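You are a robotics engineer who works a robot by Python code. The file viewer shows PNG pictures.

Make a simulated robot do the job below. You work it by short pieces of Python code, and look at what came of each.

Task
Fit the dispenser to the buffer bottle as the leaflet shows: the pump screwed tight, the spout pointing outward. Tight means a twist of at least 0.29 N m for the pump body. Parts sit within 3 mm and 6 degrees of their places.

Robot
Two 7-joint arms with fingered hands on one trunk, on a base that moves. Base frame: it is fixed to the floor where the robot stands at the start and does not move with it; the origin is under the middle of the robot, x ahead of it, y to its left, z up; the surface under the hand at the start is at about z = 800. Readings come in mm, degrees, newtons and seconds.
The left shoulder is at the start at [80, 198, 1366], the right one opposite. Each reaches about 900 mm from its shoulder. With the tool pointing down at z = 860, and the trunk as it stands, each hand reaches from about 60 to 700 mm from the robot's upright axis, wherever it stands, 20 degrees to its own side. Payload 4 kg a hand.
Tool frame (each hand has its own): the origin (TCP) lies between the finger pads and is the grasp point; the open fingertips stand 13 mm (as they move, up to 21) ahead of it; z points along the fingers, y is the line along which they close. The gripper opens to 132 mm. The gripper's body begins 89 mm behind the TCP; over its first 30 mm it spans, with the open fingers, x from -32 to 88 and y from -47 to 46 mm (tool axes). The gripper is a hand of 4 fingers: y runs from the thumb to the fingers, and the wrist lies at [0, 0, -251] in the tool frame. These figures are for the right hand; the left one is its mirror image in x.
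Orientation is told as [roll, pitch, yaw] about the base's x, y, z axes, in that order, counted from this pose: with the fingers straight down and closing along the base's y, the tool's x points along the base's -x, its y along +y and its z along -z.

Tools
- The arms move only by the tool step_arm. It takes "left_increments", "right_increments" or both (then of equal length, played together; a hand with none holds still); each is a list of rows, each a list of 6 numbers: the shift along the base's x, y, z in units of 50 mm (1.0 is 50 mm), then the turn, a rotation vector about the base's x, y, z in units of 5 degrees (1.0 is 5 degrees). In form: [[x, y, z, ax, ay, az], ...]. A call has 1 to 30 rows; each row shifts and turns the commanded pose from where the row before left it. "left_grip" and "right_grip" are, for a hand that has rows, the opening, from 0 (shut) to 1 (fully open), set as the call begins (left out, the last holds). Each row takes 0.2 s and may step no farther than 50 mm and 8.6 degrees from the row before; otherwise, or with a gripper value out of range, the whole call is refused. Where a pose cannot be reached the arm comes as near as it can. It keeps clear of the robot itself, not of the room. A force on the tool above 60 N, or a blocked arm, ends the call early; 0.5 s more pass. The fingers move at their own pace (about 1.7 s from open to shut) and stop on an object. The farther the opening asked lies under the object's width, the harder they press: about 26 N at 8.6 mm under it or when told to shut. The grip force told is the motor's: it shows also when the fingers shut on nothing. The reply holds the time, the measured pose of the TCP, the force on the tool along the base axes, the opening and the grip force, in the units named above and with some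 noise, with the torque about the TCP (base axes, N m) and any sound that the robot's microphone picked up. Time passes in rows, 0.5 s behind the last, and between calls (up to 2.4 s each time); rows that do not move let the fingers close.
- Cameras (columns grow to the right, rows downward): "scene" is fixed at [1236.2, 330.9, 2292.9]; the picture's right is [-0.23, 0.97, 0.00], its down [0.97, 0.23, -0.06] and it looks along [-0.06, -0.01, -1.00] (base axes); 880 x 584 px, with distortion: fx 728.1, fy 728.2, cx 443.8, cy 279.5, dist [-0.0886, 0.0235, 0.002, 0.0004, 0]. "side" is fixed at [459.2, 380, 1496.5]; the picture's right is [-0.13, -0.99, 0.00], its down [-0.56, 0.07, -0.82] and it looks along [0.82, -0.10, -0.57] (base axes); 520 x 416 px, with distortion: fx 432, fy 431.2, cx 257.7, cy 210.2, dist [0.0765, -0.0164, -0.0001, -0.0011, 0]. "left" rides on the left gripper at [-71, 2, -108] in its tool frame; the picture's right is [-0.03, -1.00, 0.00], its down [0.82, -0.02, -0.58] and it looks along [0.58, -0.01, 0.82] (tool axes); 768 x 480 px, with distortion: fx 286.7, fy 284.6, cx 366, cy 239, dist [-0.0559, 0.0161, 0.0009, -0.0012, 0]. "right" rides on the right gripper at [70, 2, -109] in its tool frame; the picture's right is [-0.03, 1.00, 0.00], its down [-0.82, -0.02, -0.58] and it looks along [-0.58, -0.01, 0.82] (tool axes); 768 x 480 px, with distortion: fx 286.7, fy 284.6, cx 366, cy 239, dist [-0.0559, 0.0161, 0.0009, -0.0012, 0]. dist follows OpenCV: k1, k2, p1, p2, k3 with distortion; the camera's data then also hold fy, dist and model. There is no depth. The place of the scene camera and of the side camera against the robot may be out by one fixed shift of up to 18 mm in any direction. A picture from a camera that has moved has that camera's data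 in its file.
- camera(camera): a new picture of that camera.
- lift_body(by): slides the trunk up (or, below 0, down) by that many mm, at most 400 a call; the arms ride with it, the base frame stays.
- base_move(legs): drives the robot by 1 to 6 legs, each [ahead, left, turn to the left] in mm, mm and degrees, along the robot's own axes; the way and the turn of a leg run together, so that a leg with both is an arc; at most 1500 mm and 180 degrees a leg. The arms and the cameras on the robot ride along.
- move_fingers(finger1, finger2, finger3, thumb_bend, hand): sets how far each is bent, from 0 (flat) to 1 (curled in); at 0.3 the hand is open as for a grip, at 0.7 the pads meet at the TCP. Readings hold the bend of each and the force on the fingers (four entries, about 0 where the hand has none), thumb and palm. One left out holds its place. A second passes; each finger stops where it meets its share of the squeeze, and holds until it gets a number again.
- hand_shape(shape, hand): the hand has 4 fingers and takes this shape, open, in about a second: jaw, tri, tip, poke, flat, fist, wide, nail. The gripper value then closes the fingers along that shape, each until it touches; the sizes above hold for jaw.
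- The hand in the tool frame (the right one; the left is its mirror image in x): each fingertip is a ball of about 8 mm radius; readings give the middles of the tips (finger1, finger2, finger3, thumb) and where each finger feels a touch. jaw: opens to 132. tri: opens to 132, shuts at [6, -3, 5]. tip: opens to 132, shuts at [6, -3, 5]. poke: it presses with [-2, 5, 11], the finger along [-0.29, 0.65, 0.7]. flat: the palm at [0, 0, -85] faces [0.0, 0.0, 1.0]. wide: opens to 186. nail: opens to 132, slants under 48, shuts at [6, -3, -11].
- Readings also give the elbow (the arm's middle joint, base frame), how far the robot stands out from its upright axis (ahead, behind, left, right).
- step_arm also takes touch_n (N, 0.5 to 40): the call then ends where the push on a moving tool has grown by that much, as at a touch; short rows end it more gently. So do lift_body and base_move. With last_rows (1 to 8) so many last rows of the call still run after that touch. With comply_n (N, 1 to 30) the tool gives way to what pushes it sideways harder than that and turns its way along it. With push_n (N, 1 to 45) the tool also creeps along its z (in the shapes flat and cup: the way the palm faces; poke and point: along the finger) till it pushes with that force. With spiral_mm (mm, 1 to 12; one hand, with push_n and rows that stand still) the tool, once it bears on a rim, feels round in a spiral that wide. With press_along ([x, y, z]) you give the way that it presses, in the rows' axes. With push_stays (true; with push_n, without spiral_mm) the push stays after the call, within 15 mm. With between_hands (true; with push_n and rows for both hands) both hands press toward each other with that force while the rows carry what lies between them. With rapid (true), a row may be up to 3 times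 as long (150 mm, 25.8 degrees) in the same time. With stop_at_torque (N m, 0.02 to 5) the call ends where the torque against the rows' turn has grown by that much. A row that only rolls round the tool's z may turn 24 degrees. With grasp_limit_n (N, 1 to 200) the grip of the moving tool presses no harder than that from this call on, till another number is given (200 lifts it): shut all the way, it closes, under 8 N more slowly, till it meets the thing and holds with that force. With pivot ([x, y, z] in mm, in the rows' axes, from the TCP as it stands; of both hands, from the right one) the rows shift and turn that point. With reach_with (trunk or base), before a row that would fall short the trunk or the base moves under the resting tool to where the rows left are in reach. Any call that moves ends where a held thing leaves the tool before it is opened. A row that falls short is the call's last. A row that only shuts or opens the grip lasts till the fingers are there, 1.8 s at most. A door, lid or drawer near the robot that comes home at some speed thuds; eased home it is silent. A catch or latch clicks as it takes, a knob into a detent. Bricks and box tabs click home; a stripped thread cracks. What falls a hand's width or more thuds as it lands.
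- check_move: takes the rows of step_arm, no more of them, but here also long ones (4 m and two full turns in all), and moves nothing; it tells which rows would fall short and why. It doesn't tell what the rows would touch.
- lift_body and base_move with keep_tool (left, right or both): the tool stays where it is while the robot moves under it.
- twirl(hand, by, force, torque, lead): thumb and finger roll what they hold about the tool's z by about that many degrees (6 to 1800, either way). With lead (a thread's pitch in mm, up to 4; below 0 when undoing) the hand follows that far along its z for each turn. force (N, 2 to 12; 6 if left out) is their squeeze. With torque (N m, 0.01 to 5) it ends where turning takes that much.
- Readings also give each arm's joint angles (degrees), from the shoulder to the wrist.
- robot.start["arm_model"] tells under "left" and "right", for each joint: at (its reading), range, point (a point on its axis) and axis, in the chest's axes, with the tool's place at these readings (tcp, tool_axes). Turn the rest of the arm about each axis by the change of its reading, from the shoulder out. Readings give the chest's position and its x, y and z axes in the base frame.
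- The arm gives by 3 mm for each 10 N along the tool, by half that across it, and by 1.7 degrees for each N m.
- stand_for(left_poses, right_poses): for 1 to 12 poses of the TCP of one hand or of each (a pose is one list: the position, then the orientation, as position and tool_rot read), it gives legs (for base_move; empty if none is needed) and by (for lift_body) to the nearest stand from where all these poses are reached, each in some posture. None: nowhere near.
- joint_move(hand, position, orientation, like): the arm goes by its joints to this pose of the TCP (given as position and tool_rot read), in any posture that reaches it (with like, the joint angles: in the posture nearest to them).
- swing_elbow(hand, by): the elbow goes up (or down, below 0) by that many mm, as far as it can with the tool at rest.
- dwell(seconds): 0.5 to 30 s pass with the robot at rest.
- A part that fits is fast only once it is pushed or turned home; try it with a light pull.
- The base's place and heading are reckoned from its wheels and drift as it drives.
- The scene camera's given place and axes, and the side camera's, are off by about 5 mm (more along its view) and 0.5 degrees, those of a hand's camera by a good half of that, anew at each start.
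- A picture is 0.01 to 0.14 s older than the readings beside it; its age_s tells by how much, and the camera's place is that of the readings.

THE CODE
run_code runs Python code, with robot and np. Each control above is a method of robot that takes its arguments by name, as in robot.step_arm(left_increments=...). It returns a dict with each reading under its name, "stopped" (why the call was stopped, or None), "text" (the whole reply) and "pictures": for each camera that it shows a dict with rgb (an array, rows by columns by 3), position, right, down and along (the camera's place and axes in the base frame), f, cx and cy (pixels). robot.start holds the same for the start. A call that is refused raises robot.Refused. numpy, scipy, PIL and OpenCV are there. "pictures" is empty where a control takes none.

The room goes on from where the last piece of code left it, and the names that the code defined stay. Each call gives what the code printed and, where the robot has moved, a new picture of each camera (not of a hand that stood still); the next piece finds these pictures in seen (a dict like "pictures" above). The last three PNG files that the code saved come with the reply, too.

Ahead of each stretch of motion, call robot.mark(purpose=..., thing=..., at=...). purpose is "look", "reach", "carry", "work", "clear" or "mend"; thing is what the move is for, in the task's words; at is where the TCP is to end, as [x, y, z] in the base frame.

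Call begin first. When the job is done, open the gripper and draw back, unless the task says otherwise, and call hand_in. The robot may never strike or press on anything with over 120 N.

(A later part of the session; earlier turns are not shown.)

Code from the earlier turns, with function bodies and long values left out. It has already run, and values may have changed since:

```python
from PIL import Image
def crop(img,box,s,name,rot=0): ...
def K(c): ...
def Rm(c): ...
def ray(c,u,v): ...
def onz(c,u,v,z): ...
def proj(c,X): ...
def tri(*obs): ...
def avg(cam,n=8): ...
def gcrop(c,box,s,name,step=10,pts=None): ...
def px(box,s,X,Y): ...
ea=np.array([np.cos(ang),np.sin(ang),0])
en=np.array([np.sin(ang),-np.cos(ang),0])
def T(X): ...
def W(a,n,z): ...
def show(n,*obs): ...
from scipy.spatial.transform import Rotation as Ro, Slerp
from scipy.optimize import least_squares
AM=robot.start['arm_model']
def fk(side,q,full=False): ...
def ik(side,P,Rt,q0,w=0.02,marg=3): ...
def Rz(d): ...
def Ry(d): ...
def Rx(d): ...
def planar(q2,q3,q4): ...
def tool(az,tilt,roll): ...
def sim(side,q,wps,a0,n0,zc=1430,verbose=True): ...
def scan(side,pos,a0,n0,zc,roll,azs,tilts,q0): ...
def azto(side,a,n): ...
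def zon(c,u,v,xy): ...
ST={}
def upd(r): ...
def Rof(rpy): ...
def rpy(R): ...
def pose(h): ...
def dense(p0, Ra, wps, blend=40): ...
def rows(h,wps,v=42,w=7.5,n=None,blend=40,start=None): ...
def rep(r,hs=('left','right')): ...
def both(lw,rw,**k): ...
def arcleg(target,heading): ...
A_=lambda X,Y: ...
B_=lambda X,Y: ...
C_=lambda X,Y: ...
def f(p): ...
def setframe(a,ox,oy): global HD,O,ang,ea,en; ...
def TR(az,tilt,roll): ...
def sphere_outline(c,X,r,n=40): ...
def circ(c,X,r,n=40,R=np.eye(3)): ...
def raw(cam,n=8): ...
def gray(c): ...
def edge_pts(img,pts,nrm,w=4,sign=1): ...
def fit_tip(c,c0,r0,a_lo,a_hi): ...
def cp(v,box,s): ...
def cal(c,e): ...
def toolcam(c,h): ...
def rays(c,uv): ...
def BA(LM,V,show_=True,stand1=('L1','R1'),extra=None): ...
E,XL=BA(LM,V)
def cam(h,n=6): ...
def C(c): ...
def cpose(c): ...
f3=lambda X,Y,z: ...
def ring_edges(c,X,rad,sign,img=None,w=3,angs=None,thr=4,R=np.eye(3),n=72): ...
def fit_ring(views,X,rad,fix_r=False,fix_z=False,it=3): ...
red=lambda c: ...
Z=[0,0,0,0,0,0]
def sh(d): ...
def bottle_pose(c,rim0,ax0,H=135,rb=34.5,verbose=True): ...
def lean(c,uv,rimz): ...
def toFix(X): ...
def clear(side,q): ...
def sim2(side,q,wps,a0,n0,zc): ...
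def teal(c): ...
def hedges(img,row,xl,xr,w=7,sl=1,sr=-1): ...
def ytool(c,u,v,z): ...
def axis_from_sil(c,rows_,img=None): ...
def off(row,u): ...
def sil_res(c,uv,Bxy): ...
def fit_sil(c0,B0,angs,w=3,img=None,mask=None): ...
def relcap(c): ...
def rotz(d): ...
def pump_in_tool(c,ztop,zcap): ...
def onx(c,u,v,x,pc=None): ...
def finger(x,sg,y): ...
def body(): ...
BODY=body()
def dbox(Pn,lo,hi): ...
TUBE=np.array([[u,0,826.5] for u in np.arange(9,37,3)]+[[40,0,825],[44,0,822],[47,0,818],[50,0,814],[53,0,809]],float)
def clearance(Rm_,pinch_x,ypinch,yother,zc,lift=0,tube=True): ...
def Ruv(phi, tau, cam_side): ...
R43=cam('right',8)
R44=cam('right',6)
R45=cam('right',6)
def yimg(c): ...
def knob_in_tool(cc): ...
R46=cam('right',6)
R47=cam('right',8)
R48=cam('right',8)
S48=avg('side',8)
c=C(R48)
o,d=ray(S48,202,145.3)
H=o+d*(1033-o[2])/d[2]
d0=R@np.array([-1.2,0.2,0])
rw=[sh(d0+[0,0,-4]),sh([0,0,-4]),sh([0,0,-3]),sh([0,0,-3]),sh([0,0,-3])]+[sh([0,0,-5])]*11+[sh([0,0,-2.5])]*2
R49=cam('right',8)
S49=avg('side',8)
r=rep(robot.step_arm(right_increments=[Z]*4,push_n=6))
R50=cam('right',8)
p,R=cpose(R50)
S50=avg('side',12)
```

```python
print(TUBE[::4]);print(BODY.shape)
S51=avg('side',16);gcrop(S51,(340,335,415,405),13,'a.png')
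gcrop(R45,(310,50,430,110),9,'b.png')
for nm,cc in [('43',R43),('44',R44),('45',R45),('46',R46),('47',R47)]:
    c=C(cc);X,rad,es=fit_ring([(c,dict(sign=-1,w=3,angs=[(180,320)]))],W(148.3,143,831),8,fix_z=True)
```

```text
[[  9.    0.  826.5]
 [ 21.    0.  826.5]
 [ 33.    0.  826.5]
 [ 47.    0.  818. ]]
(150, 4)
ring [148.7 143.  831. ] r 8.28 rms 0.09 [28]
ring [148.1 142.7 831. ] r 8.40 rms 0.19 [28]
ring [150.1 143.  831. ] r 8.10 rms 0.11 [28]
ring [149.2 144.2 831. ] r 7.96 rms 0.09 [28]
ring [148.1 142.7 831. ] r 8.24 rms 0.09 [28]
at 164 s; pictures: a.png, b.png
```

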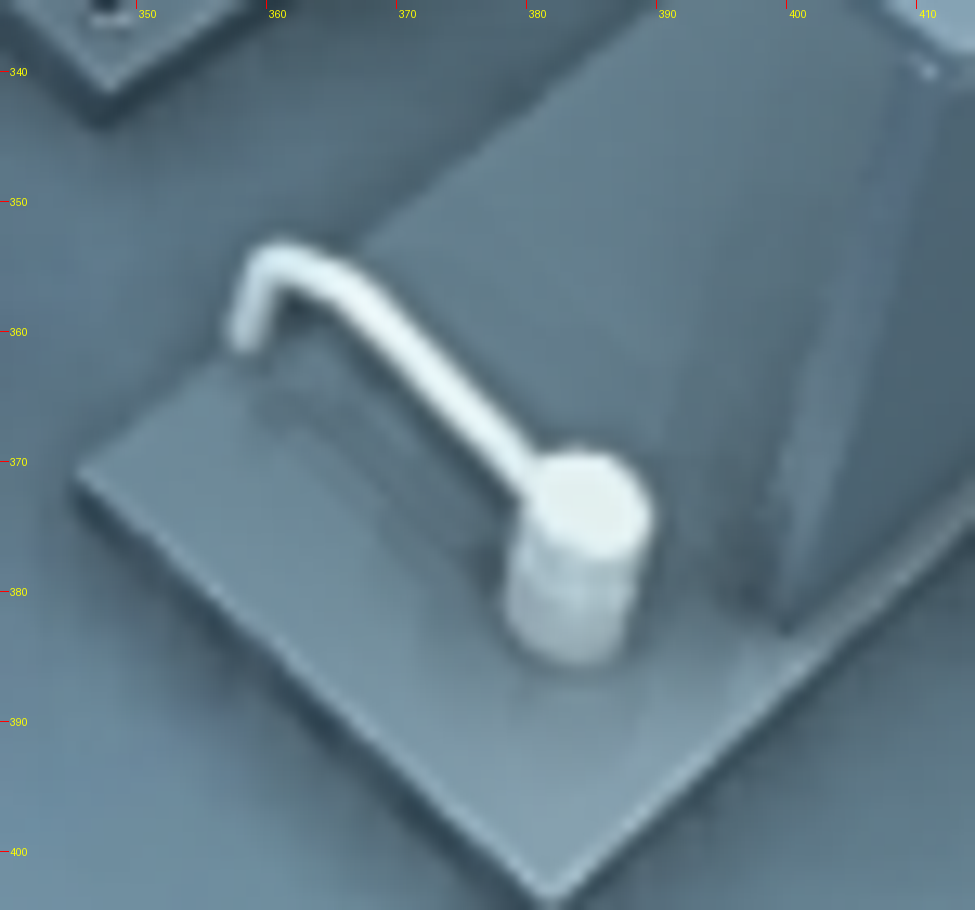

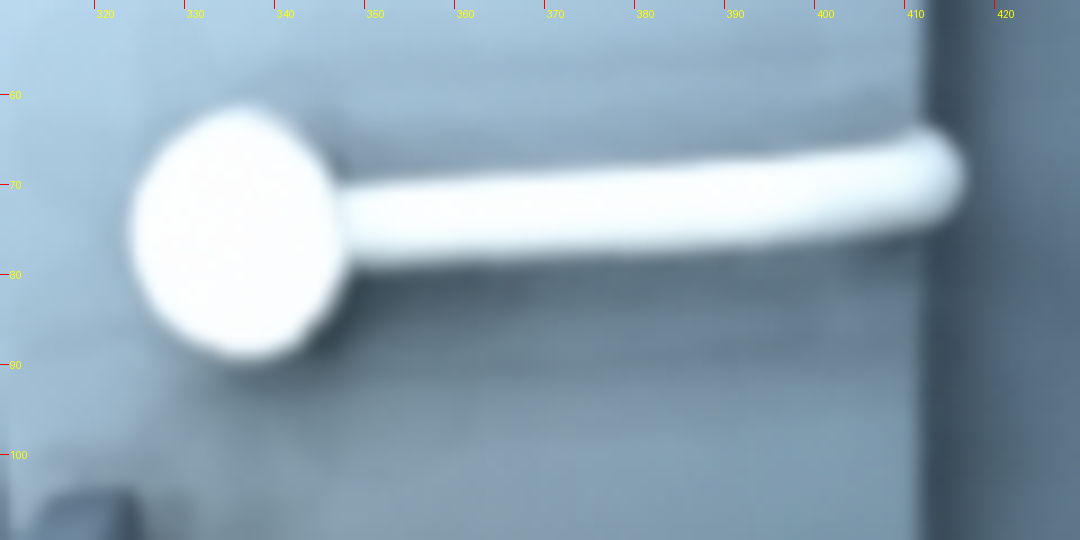

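```python
ang=np.radians(-2.8);eu=np.cos(ang)*ea+np.sin(ang)*en;ev=-np.sin(ang)*ea+np.cos(ang)*en;UP=np.array([0,0,1.])
S0=W(148.6,142.6,0)
def U(u,v,z): return S0+u*eu+v*ev+z*UP
def toU(X): X=np.atleast_2d(X)-S0;return np.c_[X@eu,X@ev,X[:,2]]
def eth(th): return np.cos(np.radians(th))*eu-np.sin(np.radians(th))*ev
def RH(th,tau):
    e=eth(th);t=np.radians(tau);z=-(np.sin(t)*e+np.cos(t)*UP);x=np.cos(t)*e-np.sin(t)*UP;return np.c_[x,np.cross(z,x),z]
def HP(th,tau,rho,z):
    R=RH(th,tau);return U(0,0,z)+rho*eth(th)-R@np.array([18,0,5.]),R
RK={'base':([-26,-35,790],[55,145,809.5]),'wall':([-21.5,20,800],[-13.5,141,928]),'shelf':([-21.5,20,915],[39,141,928.5]),'table':([-500,-500,700],[500,500,803]),'chuck':([95,18,800],[195,110,813]),'chuck2':([122,40,800],[166,84,892]),'ring':([70,-98,800],[126,-42,826])}
def clr(p,R,y,sp=None):
    S=np.array(finger(18,1,y)+finger(18,-1,y)+finger(-18,1,y)+finger(-18,-1,y));S=np.vstack([S,BODY]);Pn=toU(S[:,:3]@R.T+p)
    res={k:round(float((dbox(Pn,np.array(lo),np.array(hi))-S[:,3]).min()),1) for k,(lo,hi) in RK.items()}
    dr=np.maximum(np.hypot(Pn[:,0],Pn[:,1])-8,0);dz=np.maximum(Pn[:,2]-833.5,0);res['socket']=round(float((np.hypot(dr,dz)-S[:,3]).min()),1)
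    if sp is not None:
        tb=np.c_[TUBE[:,0]*np.cos(np.radians(sp)),-TUBE[:,0]*np.sin(np.radians(sp)),TUBE[:,2]+2.5]
        res['tube']=round(float((np.linalg.norm(Pn[:,None]-tb[None],axis=2)-S[:,3:4]-3).min()),1)
    return res
for y in [22]:
  for th,tau,rho,z in [(5,40,30,828),(15,37,30,828),(30,32,30,828),(45,25,31,828),(60,17,33,828),(75,9,35,828),(90,3,36,827)]:
    print(y,th,tau,clr(*HP(th,tau,rho,z),y,0 if th<10 else None))
print('approach')
for th,tau,rho,z in [(5,40,40,836),(5,40,50,845),(5,40,60,855),(8,40,70,870),(15,40,80,890),(25,40,90,910)]:
    print(th,tau,rho,z,clr(*HP(th,tau,rho,z),22,0))
print(rpy(RH(90,0)),rpy(TR(0,0,0)))
```

```text
22 5 40 {'base': 9.8, 'wall': 9.1, 'shelf': 3.2, 'table': 16.3, 'chuck': 46.1, 'chuck2': 14.3, 'ring': 24.2, 'socket': 13.9, 'tube': 7.7}
22 15 37 {'base': 9.8, 'wall': 11.7, 'shelf': 3.8, 'table': 16.3, 'chuck': 43.7, 'chuck2': 26.5, 'ring': 32.1, 'socket': 12.7}
22 30 32 {'base': 9.8, 'wall': 15.4, 'shelf': 3.3, 'table': 16.3, 'chuck': 42.4, 'chuck2': 44.5, 'ring': 46.2, 'socket': 10.8}
22 45 25 {'base': 9.8, 'wall': 19.4, 'shelf': 4.6, 'table': 16.3, 'chuck': 45.4, 'chuck2': 55.9, 'ring': 37.1, 'socket': 8.4}
22 60 17 {'base': 9.8, 'wall': 21.1, 'shelf': 7.7, 'table': 16.3, 'chuck': 53.4, 'chuck2': 67.9, 'ring': 28.2, 'socket': 6.2}
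22 75 9 {'base': 9.8, 'wall': 16.5, 'shelf': 9.7, 'table': 16.3, 'chuck': 60.9, 'chuck2': 70.7, 'ring': 24.8, 'socket': 5.3}
22 90 3 {'base': 8.8, 'wall': 10.7, 'shelf': 10.7, 'table': 15.3, 'chuck': 59.7, 'chuck2': 74.5, 'ring': 28.4, 'socket': 5.3}
approach
5 40 40 836 {'base': 17.8, 'wall': 19.1, 'shelf': 6.2, 'table': 24.3, 'chuck': 44.6, 'chuck2': 12.6, 'ring': 22.2, 'socket': 22.2, 'tube': 8.7}
5 40 50 845 {'base': 26.8, 'wall': 29.1, 'shelf': 8.8, 'table': 33.3, 'chuck': 44.2, 'chuck2': 13.7, 'ring': 22.7, 'socket': 33.1, 'tube': 15.7}
5 40 60 855 {'base': 36.9, 'wall': 39.0, 'shelf': 10.7, 'table': 43.3, 'chuck': 44.9, 'chuck2': 10.4, 'ring': 26.1, 'socket': 45.8, 'tube': 27.1}
8 40 70 870 {'base': 52.8, 'wall': 50.0, 'shelf': 10.1, 'table': 58.3, 'chuck': 52.9, 'chuck2': 11.3, 'ring': 36.7, 'socket': 63.0, 'tube': 43.1}
15 40 80 890 {'base': 73.8, 'wall': 62.2, 'shelf': 12.6, 'table': 78.3, 'chuck': 71.2, 'chuck2': 26.8, 'ring': 55.3, 'socket': 84.7, 'tube': 64.1}
25 40 90 910 {'base': 95.8, 'wall': 75.1, 'shelf': 29.3, 'table': 98.3, 'chuck': 94.9, 'chuck2': 50.4, 'ring': 75.3, 'socket': 105.4, 'tube': 86.9}
[  0.    0.  -60.6] [  0.    0.  -63.4]
at 164 s; pictures: none, as the robot has not moved
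```

```python
for th in [8,15,30,45,60,75]:
    for tau in [8,14,20,26,32,38,44,50]:
        for rho in [34]:
            d=clr(*HP(th,tau,rho,828),22,0 if th<=15 else None)
            k=min([k for k in d if k not in('base','socket','tube')],key=d.get)
            print('%d/%d:%s %.0f s%.0f t%s'%(th,tau,k,d[k],d['socket'],d.get('tube','')),end=' | ')
    print()
```

```text
8/8:shelf -16 s5 t5.4 | 8/14:shelf -18 s6 t5.4 | 8/20:shelf -18 s7 t5.4 | 8/26:shelf -11 s9 t5.4 | 8/32:shelf -2 s11 t5.4 | 8/38:shelf 5 s14 t5.4 | 8/44:chuck2 11 s16 t5.4 | 8/50:chuck2 9 s19 t5.4 | 
15/8:shelf -16 s5 t0.8 | 15/14:shelf -18 s6 t0.8 | 15/20:shelf -15 s7 t0.8 | 15/26:shelf -8 s9 t0.8 | 15/32:shelf 1 s11 t0.8 | 15/38:shelf 8 s14 t0.8 | 15/44:shelf 16 s16 t0.8 | 15/50:table 16 s19 t0.8 | 
30/8:shelf -16 s5 t | 30/14:shelf -11 s6 t | 30/20:shelf -9 s7 t | 30/26:shelf -1 s9 t | 30/32:shelf 7 s11 t | 30/38:shelf 14 s14 t | 30/44:table 16 s16 t | 30/50:ring 12 s19 t | 
45/8:shelf -8 s5 t | 45/14:shelf -5 s6 t | 45/20:shelf 2 s7 t | 45/26:shelf 8 s9 t | 45/32:shelf 16 s11 t | 45/38:table 16 s14 t | 45/44:table 16 s16 t | 45/50:ring 13 s19 t | 
60/8:shelf -2 s5 t | 60/14:shelf 5 s6 t | 60/20:shelf 12 s7 t | 60/26:table 16 s9 t | 60/32:table 16 s11 t | 60/38:table 16 s14 t | 60/44:table 16 s16 t | 60/50:ring 15 s19 t | 
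75/8:shelf 7 s5 t | 75/14:shelf 15 s6 t | 75/20:table 16 s7 t | 75/26:table 16 s9 t | 75/32:table 16 s11 t | 75/38:table 16 s14 t | 75/44:table 16 s16 t | 75/50:ring 16 s19 t |
at 164 s; pictures: none, as the robot has not moved
```

```python
p0,R0_=pose('right')
SW=[(10,44,34,828),(20,41,34,828),(30,38,34,828),(45,31,34,828),(60,21,35,828),(75,11,35.5,828),(90,3,36,827.5)]
AP=[(25,44,95,915),(14,44,70,868),(10,44,52,846)]
for a in AP+SW: 
    pp,RR=HP(*a);print(a,T(pp).round(0),T(pp-251*RR[:,2]).round(0),clr(pp,RR,22,0 if a[0]<=10 or a[3]>830 else None))
q=np.array(ST['right_joint angles'],float)
def chestR(R): return Rz(63.5)@R
wps=[('up',(738,134,1082),TR(0,0,50)),('mid',(580,215,1085),TR(0,0,10)),('mid2',(380,200,1030),RH(45,15)),('mid3',(270,130,975),RH(30,35))]+[(str(a[0]),tuple(T(HP(*a)[0])),HP(*a)[1]) for a in AP+SW]
sim2('right',q,[(n,x,chestR(R)) for n,x,R in wps],546.7,-247.7,1433)
print(AM['right']['range'])
```

```text
(25, 44, 95, 915) [224. 103. 931.] [ 378.   21. 1112.] {'base': 101.9, 'wall': 82.4, 'shelf': 36.8, 'table': 103.3, 'chuck': 100.2, 'chuck2': 53.7, 'ring': 80.3, 'socket': 112.4, 'tube': 93.8}
(14, 44, 70, 868) [207. 125. 884.] [ 373.   75. 1065.] {'base': 50.4, 'wall': 53.6, 'shelf': 14.1, 'table': 56.3, 'chuck': 52.0, 'chuck2': 13.3, 'ring': 34.1, 'socket': 63.7, 'tube': 40.9}
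(10, 44, 52, 846) [190. 133. 862.] [ 360.   95. 1043.] {'base': 27.8, 'wall': 34.4, 'shelf': 15.0, 'table': 34.3, 'chuck': 41.7, 'chuck2': 12.7, 'ring': 22.5, 'socket': 37.0, 'tube': 15.3}
(10, 44, 34, 828) [173. 137. 844.] [ 343.   99. 1025.] {'base': 9.8, 'wall': 16.6, 'shelf': 13.5, 'table': 16.3, 'chuck': 39.2, 'chuck2': 13.8, 'ring': 22.4, 'socket': 16.2, 'tube': 4.1}
(20, 41, 34, 828) [170. 133. 844.] [ 322.   70. 1033.] {'base': 9.8, 'wall': 18.8, 'shelf': 13.7, 'table': 16.3, 'chuck': 37.7, 'chuck2': 32.2, 'ring': 30.8, 'socket': 14.8}
(30, 38, 34, 828) [168. 130. 843.] [ 298.   46. 1041.] {'base': 9.8, 'wall': 20.9, 'shelf': 14.2, 'table': 16.3, 'chuck': 38.1, 'chuck2': 40.8, 'ring': 35.0, 'socket': 13.5}
(45, 31, 34, 828) [163. 127. 842.] [ 250.   31. 1057.] {'base': 9.8, 'wall': 23.3, 'shelf': 14.5, 'table': 16.3, 'chuck': 43.8, 'chuck2': 55.8, 'ring': 33.2, 'socket': 10.6}
(60, 21, 35, 828) [158. 125. 839.] [ 199.   45. 1073.] {'base': 9.8, 'wall': 23.5, 'shelf': 13.7, 'table': 16.3, 'chuck': 53.6, 'chuck2': 67.1, 'ring': 25.3, 'socket': 7.2}
(75, 11, 35.5, 828) [153. 124. 836.] [ 163.   77. 1083.] {'base': 9.8, 'wall': 17.1, 'shelf': 12.8, 'table': 16.3, 'chuck': 61.4, 'chuck2': 71.1, 'ring': 24.1, 'socket': 5.4}
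(90, 3, 36, 827.5) [148. 124. 833.] [ 147.  111. 1084.] {'base': 9.3, 'wall': 10.7, 'shelf': 10.7, 'table': 15.8, 'chuck': 60.0, 'chuck2': 74.5, 'ring': 28.6, 'socket': 5.3}
up       [-52.   8.  68.  35. 123. 144.  35.] err 0.0 (end 0.0) clear 115
mid      [-31.  -6.  76.  44. 117. 152.  48.] err 0.0 (end 0.0) clear 95
mid2     [-13. -30.  63.  83. 115. 138.  88.] err 0.0 (end 0.0) clear 57
mid3     [-11. -44.  44. 104. 113. 108. 120.] err 0.0 (end 0.0) clear 52
25       [ -9. -45.  34. 102. 110.  93. 138.] err 0.0 (end 0.0) clear 47
14       [ -6. -32.  30.  88. 107.  95. 146.] err 0.0 (end 0.0) clear 40
10       [ -2. -27.  27.  82. 108.  93. 150.] err 0.0 (end 0.0) clear 37
10       [  1. -24.  25.  79. 110.  87. 151.] err 0.0 (end 0.0) clear 38
20       [  6. -29.  26.  85. 119.  76. 142.] err 0.0 (end 0.0) clear 25
30       [ 14. -34.  27.  88. 131.  66. 127.] err 0.0 (end 0.0) clear 21
45       [ 27. -36.  30.  89. 153.  63.  92.] err 0.0 (end 0.0) clear 18
60       [ 35. -32.  35.  84. 161.  78.  59.] err 0.0 (end 0.0) clear 20
75       [ 37. -25.  39.  75. 156.  94.  36.] err 0.0 (end 0.0) clear 27
90       [ 36. -19.  41.  66. 150. 103.  19.] err 0.0 (end 0.0) clear 44
[[-107.0, 107.0], [-66.0, 124.0], [-26.0, 95.0], [2.0, 147.0], [-164.0, 164.0], [-164.0, 164.0], [-172.0, 172.0]]
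at 164 s; pictures: none, as the robot has not moved
```

```python
def longrows(p0,R0_,wps):
    out=[]
    for p1,R1 in wps:
        out.append([*((p1-p0)/50),*(np.degrees(Ro.from_matrix(R1@R0_.T).as_rotvec())/5)]);p0,R0_=p1,R1
    return out
path=[(W(738,134,1082),TR(0,0,50)),(W(580,215,1085),TR(0,0,10)),(W(380,200,1020),RH(45,15)),(W(270,135,965),RH(30,35))]+[HP(*a) for a in AP+SW]
ck=robot.check_move(right_increments=longrows(p0,R0_,path));print(ck['text']);print([k for k in ck if k!='text'])
import itertools
# the elbow's freedom at the tightest poses
for a in [SW[0],SW[2],SW[3],SW[4]]:
    pp,RR=HP(*a);t=T(pp);P2=np.array([t[1]+247.7-3,t[0]-546.7,t[2]-1433])
    for q3 in [10,25,40,55,70]:
        def f(q):
            p_,R_=fk('right',q);return np.r_[p_-P2,Ro.from_matrix(R_@chestR(RR).T).as_rotvec()*300,10*(q[2]-q3)]
        s=least_squares(f,np.array([14,-34,27,88,131,66,127.]));print(a[0],s.x.round(0),'%.0f'%clear('right',s.x),end=' | ')
    print()
```

```text
every row is in reach
right fingertips at the last pose, as now bent (base frame): [[879.0, 144.0, 824.0], [893.0, 111.0, 824.0], [879.0, 103.0, 825.0], [858.0, 133.0, 822.0]]
['stopped', 'every row is in reach', 'right fingertips at the last pose, as now bent (base frame)', 'pictures']
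10 [  1. -17.  10.  89. 110.  89. 149.] 57 | 10 [  1. -24.  25.  79. 110.  87. 151.] 39 | 10 [  1. -31.  40.  68. 110.  84. 155.] 26 | 10 [  1. -37.  55.  55. 111.  80. 160.] 21 | 10 [  1. -42.  70.  39. 110.  75. 166.] 21 | 
30 [ 14. -25.  10.  99. 131.  68. 125.] 41 | 30 [ 14. -33.  25.  89. 131.  66. 127.] 24 | 30 [ 14. -40.  40.  79. 131.  63. 130.] 7 | 30 [ 14. -47.  55.  67. 131.  59. 134.] 0 | 30 [ 14. -54.  70.  53. 130.  54. 140.] 0 | 
45 [ 27. -25.  10. 102. 152.  67.  90.] 42 | 45 [ 27. -33.  25.  93. 153.  64.  91.] 25 | 45 [ 27. -41.  40.  82. 154.  61.  93.] 7 | 45 [ 27. -48.  55.  70. 154.  56.  96.] 0 | 45 [ 27. -55.  70.  57. 155.  50.  99.] 0 | 
60 [ 35. -19.  10. 100. 159.  84.  57.] 59 | 60 [ 35. -27.  25.  91. 160.  81.  58.] 38 | 60 [ 35. -34.  40.  80. 162.  77.  59.] 20 | 60 [ 35. -42.  55.  68. 163.  72.  61.] 4 | 60 [ 35. -48.  70.  55. 166.  66.  62.] 0 |
at 164 s; pictures: scene, side
```

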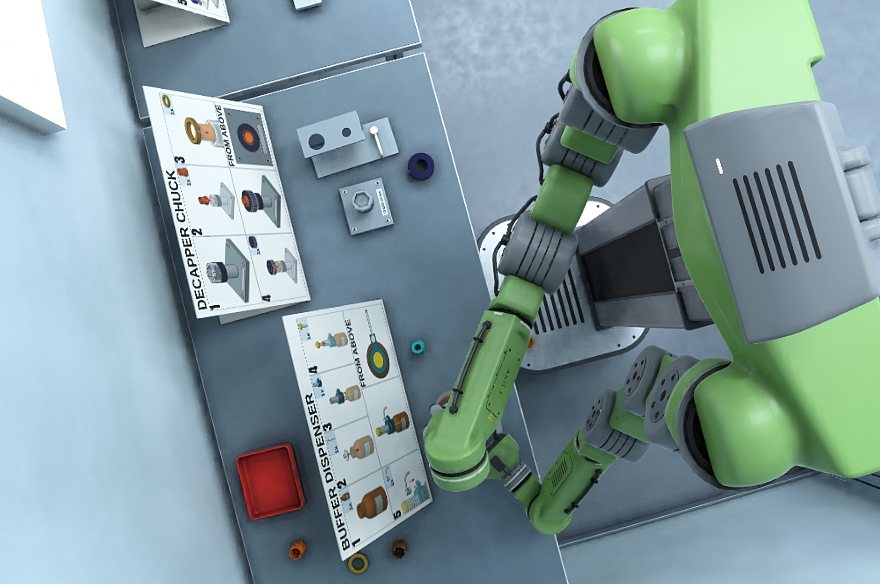

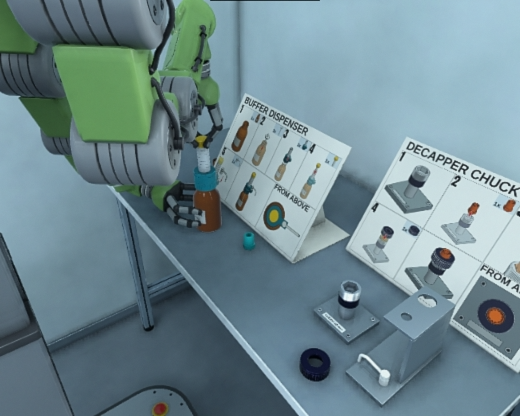

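```python
SW=[(10,44,34,828),(20,40,34,828),(30,36,34,828),(45,29,34,828),(60,20,35,828),(75,11,35.5,828),(90,3,36,827.5)]
AP=[(14,36,105,945),(15,41,85,900),(14,44,70,868),(10,44,52,846)]
path=[(W(738,134,1082),TR(0,0,50)),(W(580,220,1080),TR(0,0,5)),(W(370,200,1010),RH(35,16))]+[HP(*a) for a in AP+SW]
Pp,Rr=dense(p0,R0_,path[:3+len(AP)],25)
worst={}
for i in range(0,len(Pp),6):
    d=clr(Pp[i],Rr[i].as_matrix(),22,0)
    for k,v in d.items():
        if v<worst.get(k,(1e9,))[0]: worst[k]=(v,T(Pp[i]).round(0).tolist())
print(worst)
sim2('right',q,[(str(i),tuple(T(x)),chestR(R)) for i,(x,R) in enumerate(path)],546.7,-247.7,1433)
for a in SW: print(a,clr(*HP(*a),22))
# leaflet top edge
print([ (k,T(v).round(0)) for k,v in XL.items()] if isinstance(XL,dict) else [T(x).round(0) for x in XL])
```

```text
{'base': (28.6, [191.0, 133.0, 863.0]), 'wall': (35.1, [191.0, 133.0, 863.0]), 'shelf': (11.3, [209.0, 124.0, 893.0]), 'table': (35.1, [191.0, 133.0, 863.0]), 'chuck': (41.9, [191.0, 133.0, 863.0]), 'chuck2': (10.8, [201.0, 128.0, 877.0]), 'ring': (22.7, [191.0, 133.0, 863.0]), 'socket': (37.9, [191.0, 133.0, 863.0]), 'tube': (16.1, [191.0, 133.0, 863.0])}
0        [-52.   8.  68.  35. 123. 144.  35.] err 0.0 (end 0.0) clear 115
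1        [-31.  -4.  73.  45. 117. 151.  53.] err 0.0 (end 0.0) clear 96
2        [-13. -27.  58.  83. 114. 136.  99.] err 0.0 (end 0.0) clear 57
3        [ -7. -40.  43.  98. 107. 114. 128.] err 0.0 (end 0.0) clear 43
4        [ -7. -37.  35.  94. 108. 102. 139.] err 0.0 (end 0.0) clear 42
5        [ -6. -32.  30.  88. 107.  95. 146.] err 0.0 (end 0.0) clear 40
6        [ -2. -27.  28.  82. 108.  93. 150.] err 0.0 (end 0.0) clear 37
7        [  1. -24.  25.  79. 110.  87. 151.] err 0.0 (end 0.0) clear 37
8        [  7. -30.  27.  84. 121.  76. 140.] err 0.0 (end 0.0) clear 25
9        [ 15. -34.  28.  88. 134.  67. 124.] err 0.0 (end 0.0) clear 22
10       [ 27. -35.  32.  88. 153.  66.  90.] err 0.0 (end 0.0) clear 19
11       [ 35. -32.  36.  83. 160.  80.  58.] err 0.0 (end 0.0) clear 21
12       [ 37. -26.  39.  74. 157.  94.  36.] err 0.0 (end 0.0) clear 28
13       [ 36. -20.  42.  66. 150. 103.  19.] err 0.0 (end 0.0) clear 44
(10, 44, 34, 828) {'base': 9.8, 'wall': 16.6, 'shelf': 13.5, 'table': 16.3, 'chuck': 39.2, 'chuck2': 13.8, 'ring': 22.4, 'socket': 16.2}
(20, 40, 34, 828) {'base': 9.8, 'wall': 18.4, 'shelf': 12.4, 'table': 16.3, 'chuck': 38.2, 'chuck2': 32.3, 'ring': 31.4, 'socket': 14.4}
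(30, 36, 34, 828) {'base': 9.8, 'wall': 20.2, 'shelf': 11.6, 'table': 16.3, 'chuck': 38.9, 'chuck2': 41.4, 'ring': 38.9, 'socket': 12.7}
(45, 29, 34, 828) {'base': 9.8, 'wall': 22.8, 'shelf': 12.0, 'table': 16.3, 'chuck': 44.1, 'chuck2': 55.7, 'ring': 33.5, 'socket': 9.8}
(60, 20, 35, 828) {'base': 9.8, 'wall': 23.3, 'shelf': 12.6, 'table': 16.3, 'chuck': 53.6, 'chuck2': 67.2, 'ring': 25.6, 'socket': 6.9}
(75, 11, 35.5, 828) {'base': 9.8, 'wall': 17.1, 'shelf': 12.8, 'table': 16.3, 'chuck': 61.4, 'chuck2': 71.1, 'ring': 24.1, 'socket': 5.4}
(90, 3, 36, 827.5) {'base': 9.3, 'wall': 10.7, 'shelf': 10.7, 'table': 15.8, 'chuck': 60.0, 'chuck2': 74.5, 'ring': 28.6, 'socket': 5.3}
[('s1', array([252., 163., 810.])), ('s2', array([333., 163., 810.])), ('s3', array([332., 234., 809.])), ('s4', array([252., 234., 809.])), ('chuck', array([293., 198., 887.])), ('teal', array([599., 168., 834.])), ('leafn', array([485., 215., 801.])), ('ra', array([202., 106., 807.])), ('rb', array([121., 110., 806.])), ('spout', array([149., 143., 831.])), ('dec', array([450., 356., 802.])), ('rim', array([633., 517., 937.])), ('stub', array([168., 252., 943.])), ('knob', array([166., 192., 942.])), ('co', array([128., 165., 925.])), ('co2', array([134., 285., 925.])), ('ring', array([243.,  68., 820.]))]
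at 164 s; pictures: none, as the robot has not moved
```

```python
robot.mark(purpose='clear',thing='plunger',at=W(738,134,1080).tolist())
r=rep(robot.step_arm(right_increments=[Z,Z,sh([0,0,10]),sh([0,0,22])],right_grip=28.5/132,grasp_limit_n=12),('right',))
print(r['right_fingertips'])
R52=cam('right',8);S52=avg('side',12)
Image.fromarray(R52['rgb']).resize((1536,960),Image.BICUBIC).save('a.png')
y=yimg(S52)[132:156,200:203].mean(1);print(np.round(y))
if r['right_finger_gap']>24 and not r['stopped']:
    wps=[(W(580,220,1082),TR(0,0,5)),(W(370,200,1010),RH(35,16)),HP(*AP[0]),HP(*AP[1])]
    rw=rows('right',wps,v=44,w=8,blend=30);ck=robot.check_move(right_increments=rw);print(len(rw),ck['text'])
    assert 'every row is in reach' in ck['text']
    robot.mark(purpose='reach',thing='spout',at=wps[-1][0].tolist())
    r=rep(robot.step_arm(right_increments=rw))
    R53=cam('right',8);p,R=cpose(R53);print(T(p),T(wps[-1][0]),clear('right',np.array(r['right_joint angles'])))
    Image.fromarray(R53['rgb']).resize((1536,960),Image.BICUBIC).save('b.png')
```

```text
t 167.9 stopped: None
right [1410.2, 380.2, 1075.2] [-0.3, 0.4, -13.7] F [0.6, -0.7, -0.5] M [0.01, 0.01, -0.01] gap 29.2 gf 0.0 q [-52.3, 7.2, 67.1, 36.2, 123.1, 143.4, 35.8]
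right joints allow a turn about the tool's z of: [150.0, -220.0] | trunk travel left (down, up): [-842.0, -2.0] | robot x, y, heading: [1069.3, 631.5, -63.6] | chest position: [1072.1, 634.8, 1433.3] | stops so far: 1
[[17.1, 22.0, 5.0], [-18.7, 23.4, 4.5], [-18.9, -22.3, 6.0], [18.4, -21.6, 4.9]]
[-20.  -1.  28.  58.  77.  86.  91.  96. 100. 104. 106. 106.  97.  73.  35.   1. -18. -24. -25. -25. -25. -25. -25. -26.]
19 every row is in reach
right fingertips at the last pose, as now bent (base frame): [[963.0, 152.0, 900.0], [945.0, 132.0, 924.0], [912.0, 165.0, 924.0], [932.0, 183.0, 900.0]]
t 172.3 stopped: None
left [1409.8, 386.7, 853.9] [-1.6, -81.6, -122.0] F [0.5, 0.1, -4.9] M [0.02, -0.03, 0.01] gap 60.2 gf 26.7 q [51.1, -6.1, 20.8, 35.9, 113.8, -125.4, 1.4]
right [939.6, 160.0, 915.7] [0.1, -41.3, -135.3] F [0.4, 0.6, -0.3] M [0.01, 0.01, 0.02] gap 29.2 gf 0.1 q [-6.4, -35.8, 33.2, 95.2, 108.2, 101.3, 138.0]
right joints allow a turn about the tool's z of: [30.0, -330.0] | trunk travel left (down, up): [-842.0, -2.0] | robot x, y, heading: [1069.3, 631.5, -63.6] | chest position: [1070.2, 635.0, 1433.2] | stops so far: 1
[218.5 118.7 915.7] [219.7 119.8 915.6] 41.28694896579581
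at 172 s; pictures: scene, right, left, side, a.png, b.png
```

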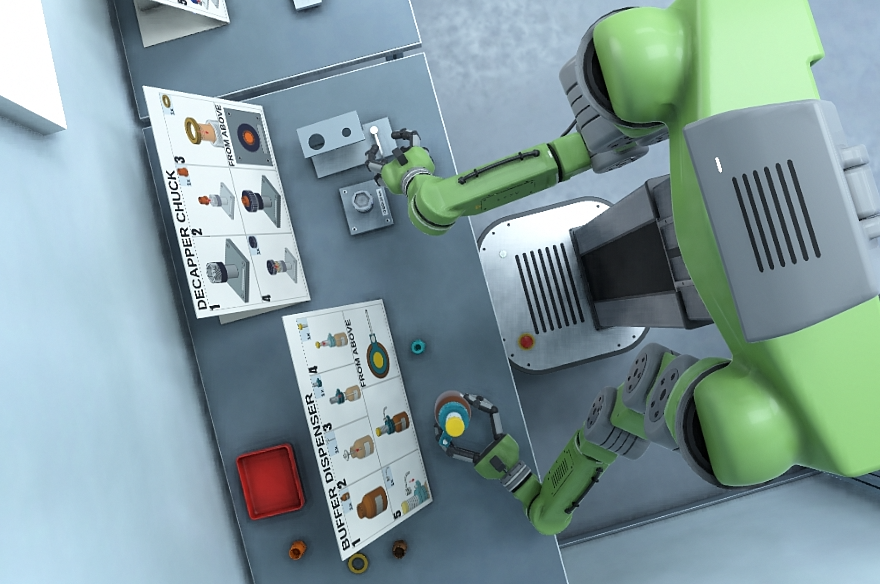

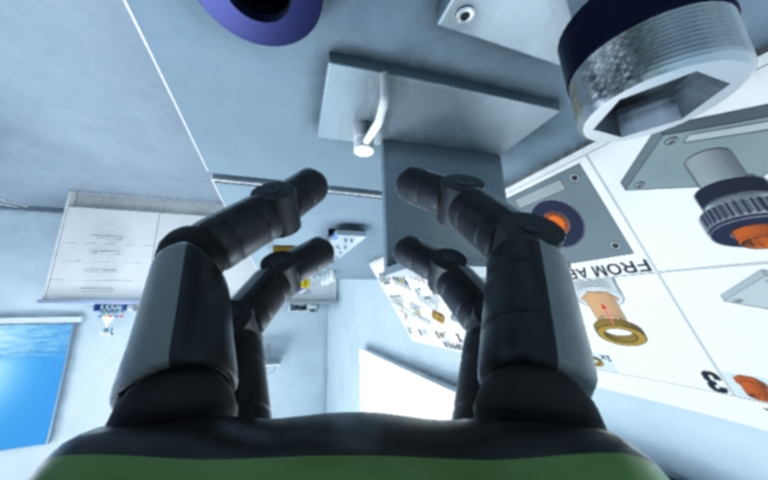

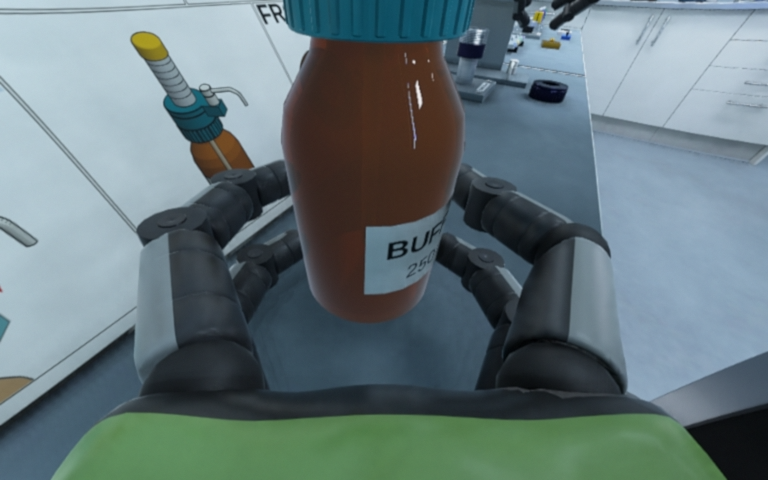

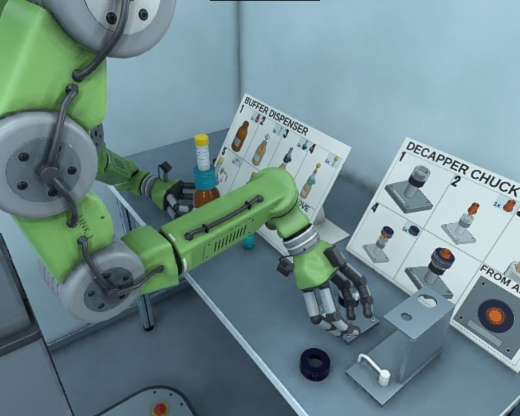

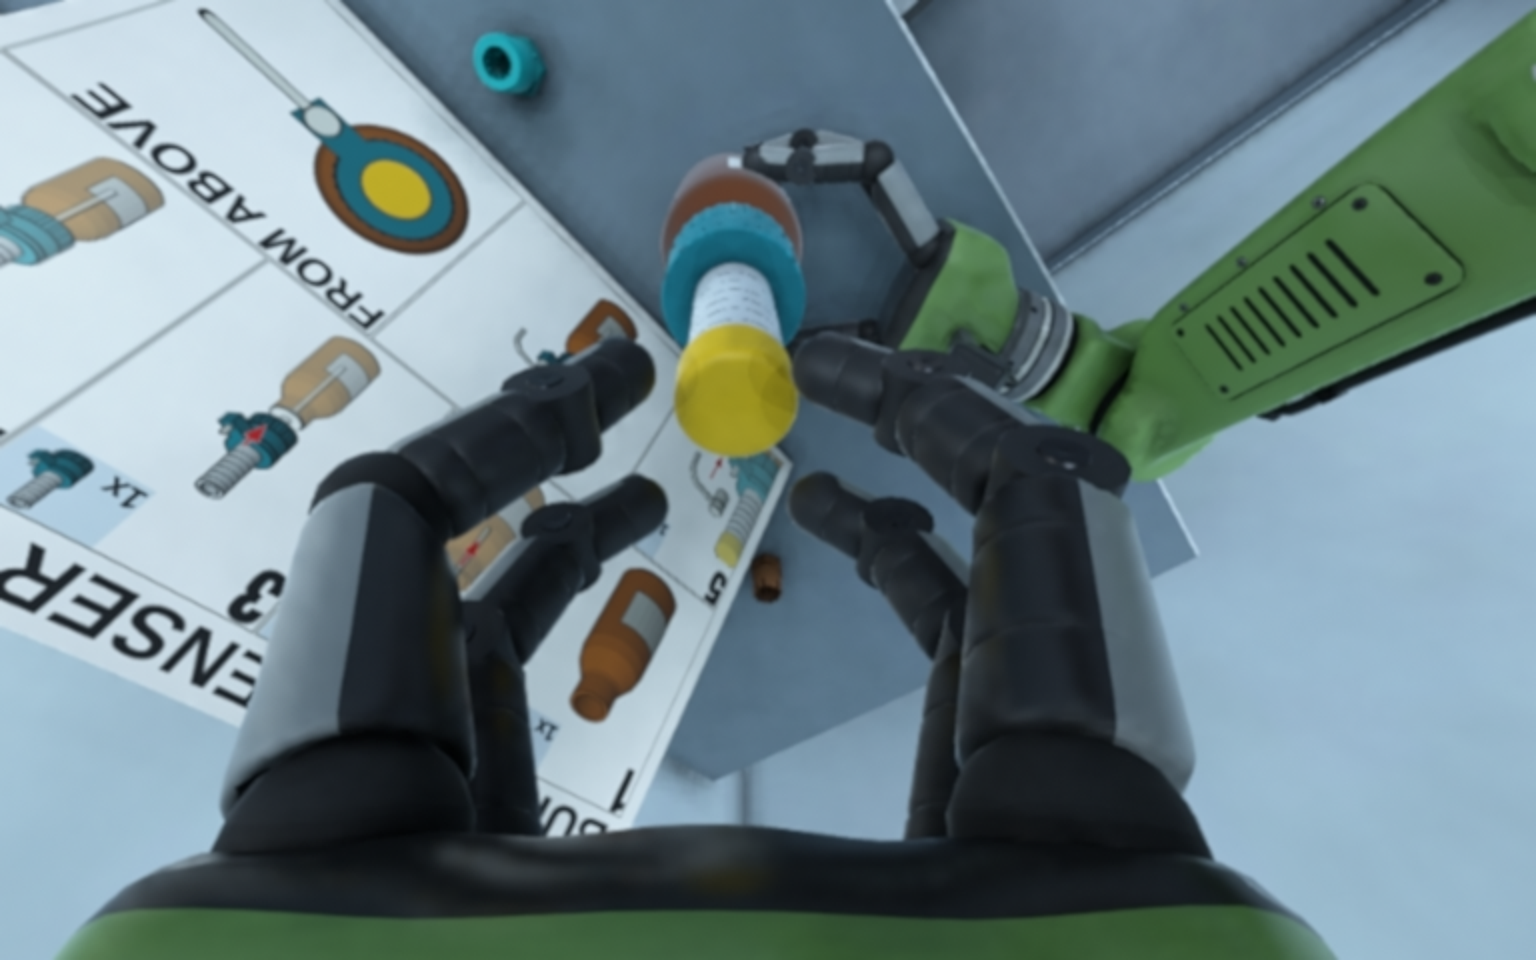

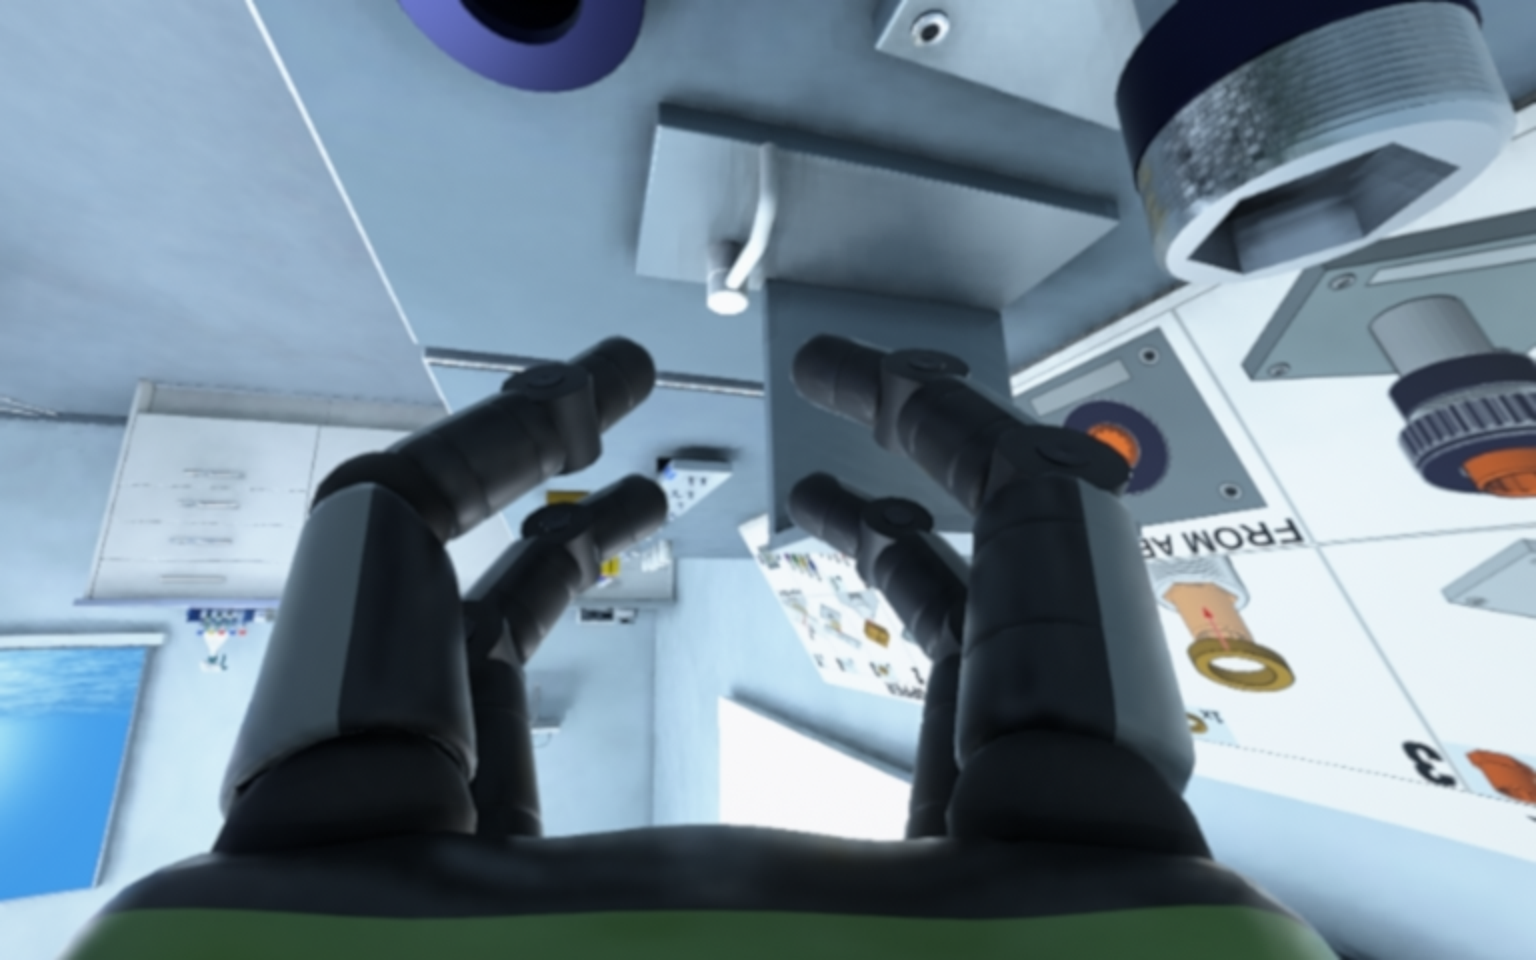

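```python
gcrop(R53,(335,55,415,170),9,'a.png',step=5)
c53=C(R53)
gcrop(R53,(370,215,450,300),9,'b.png',step=5)
S53=avg('side',12);gcrop(S53,(170,120,250,240),9,'c.png')
```

```text
at 172 s; pictures: a.png, b.png, c.png
```

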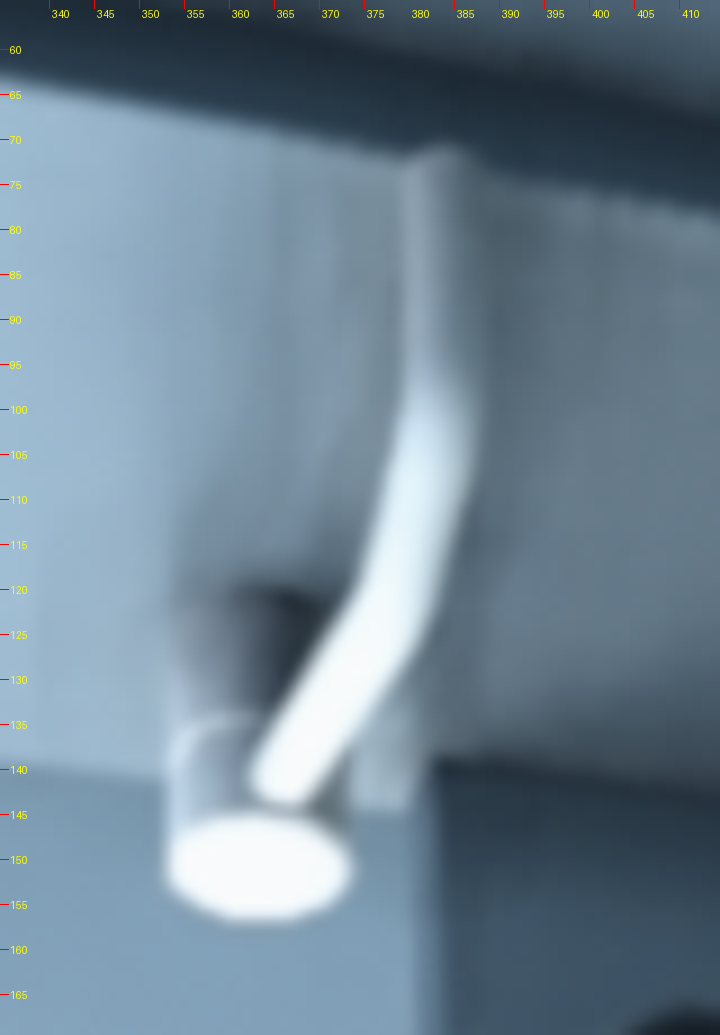

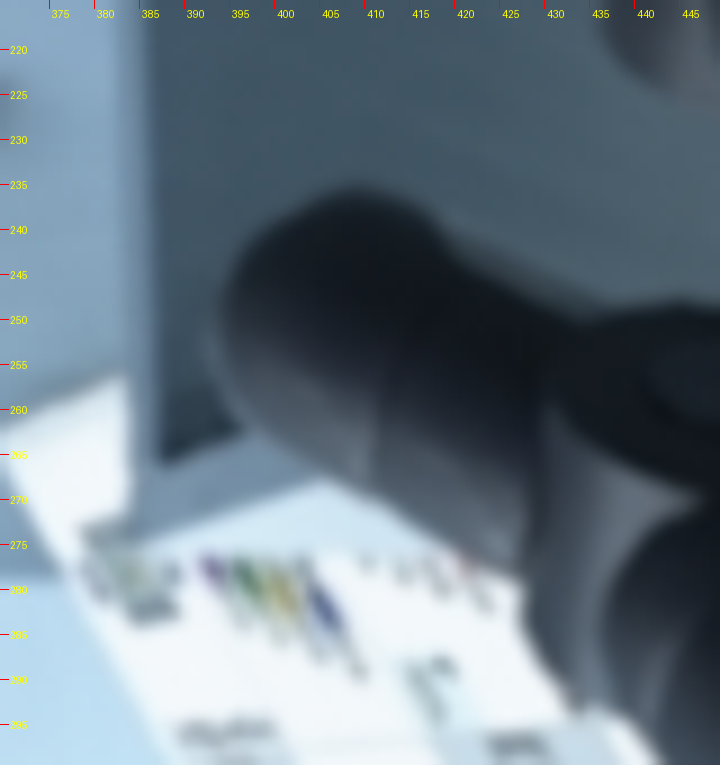

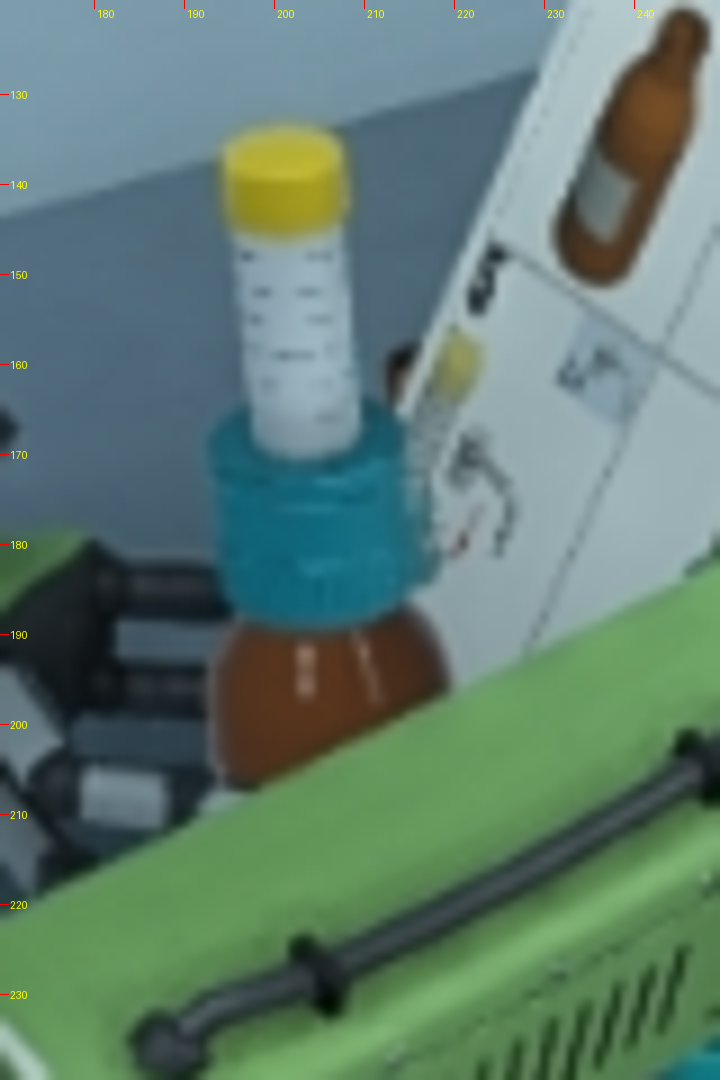

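```python
pl,Rl=pose('left')
robot.mark(purpose='mend',thing='buffer bottle',at=(pl-[0,0,5]).tolist())
r=rep(robot.step_arm(left_increments=[sh([0,0,-2])]*2+[sh([0,0,-1.2])]*4,touch_n=4.5))
print(r['left_fingertips'])
c43,c44,c47=C(R43),C(R44),C(R47)
for nm,cc in [('43',R43),('44',R44),('47',R47)]:
    c=C(cc)
    X,rad,es=fit_ring([(c,dict(sign=-1,w=3,angs=[(180,320)])),(c53,dict(sign=-1,w=2.5))],W(148.3,143,831),8)
    print(toU(X))
def onv(c,u,v,vv=0):
    o,d=ray(c,u,v);t=(vv-(o-S0)@ev)/(d@ev);return toU(o+d*t)[0]
def onu(c,u,v,uu):
    o,d=ray(c,u,v);t=(uu-(o-S0)@eu)/(d@eu);return toU(o+d*t)[0]
print('tube root',onu(c53,365.6,140.5,7.5),'step',onu(c53,365,134,7.8),'bottom',onu(c53,365.5,119.8,8))
for uv in [(371.5,131),(378.3,122),(381,111),(383.5,100),(383.5,73)]: print(uv,onv(c53,*uv,0),[onu(c53,*uv,uu).round(1).tolist() for uu in (25,37,45,52)])
print('shelf under',onv(c53,387.5,266.5,20),'top',onv(c53,383.5,275,20))
```

```text
t 173.6 stopped: stopped in row 4 (left hand): the force on the tool changed by as much as was asked; the commanded pose now lies on the row's line, as far along as the tool got
left [1409.8, 386.8, 849.0] [-1.4, -81.5, -122.3] F [0.9, 0.8, -2.6] M [0.04, -0.05, -0.03] gap 60.2 gf 25.8 q [51.1, -4.8, 19.5, 34.9, 113.2, -124.8, 0.0]
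right [940.0, 159.8, 915.8] [0.1, -41.3, -135.3] F [0.0, -0.3, 0.6] M [-0.02, -0.01, -0.03] gap 29.2 gf 0.0 q [-6.4, -35.8, 33.3, 95.2, 108.2, 101.3, 137.9]
left joints allow a turn about the tool's z of: [170.0, -180.0] | trunk travel left (down, up): [-843.0, -3.0] | robot x, y, heading: [1069.3, 631.5, -63.5] | chest position: [1070.3, 634.9, 1433.2] | stops so far: 1 | stopped in row 4 (left hand): the force on the tool changed by as much as was asked; the commanded pose now lies on the row's line, as far along as the tool got
[[-17.8, 39.2, 4.5], [18.1, 38.3, 4.7], [18.2, -37.8, 3.8], [-18.4, -38.1, 4.5]]
ring [148.3 141.4 833.3] r 8.33 rms 0.75 [28, 71]
[[ -0.2  -1.3 833.3]]
ring [147.8 141.6 833. ] r 8.39 rms 0.72 [28, 71]
[[ -0.8  -1.1 833. ]]
ring [147.8 141.4 833. ] r 8.31 rms 0.60 [28, 71]
[[ -0.7  -1.2 833. ]]
tube root [  7.5  -1.6 828.9] step [  7.8  -2.1 823.5] bottom [  8.   -1.5 811. ]
(371.5, 131) [ 18.5  -0.  827.7] [[25.0, -1.9, 832.4], [37.0, -5.4, 840.9], [45.0, -7.7, 846.6], [52.0, -9.7, 851.6]]
(378.3, 122) [ 35.1  -0.  831.9] [[25.0, 3.2, 824.2], [37.0, -0.6, 833.3], [45.0, -3.2, 839.4], [52.0, -5.4, 844.8]]
(381, 111) [ 41.5   0.  828.1] [[25.0, 5.5, 814.6], [37.0, 1.5, 824.4], [45.0, -1.2, 831.0], [52.0, -3.5, 836.7]]
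(383.5, 100) [ 47.2  -0.  824.2] [[25.0, 7.7, 804.7], [37.0, 3.5, 815.3], [45.0, 0.8, 822.3], [52.0, -1.7, 828.5]]
(383.5, 73) [ 49.2  -0.  805. ] [[25.0, 8.5, 780.1], [37.0, 4.3, 792.4], [45.0, 1.5, 800.6], [52.0, -1.0, 807.8]]
shelf under [-14.6  20.  920.9] top [-25.1  20.  926.2]
at 174 s; pictures: scene, left, side
```

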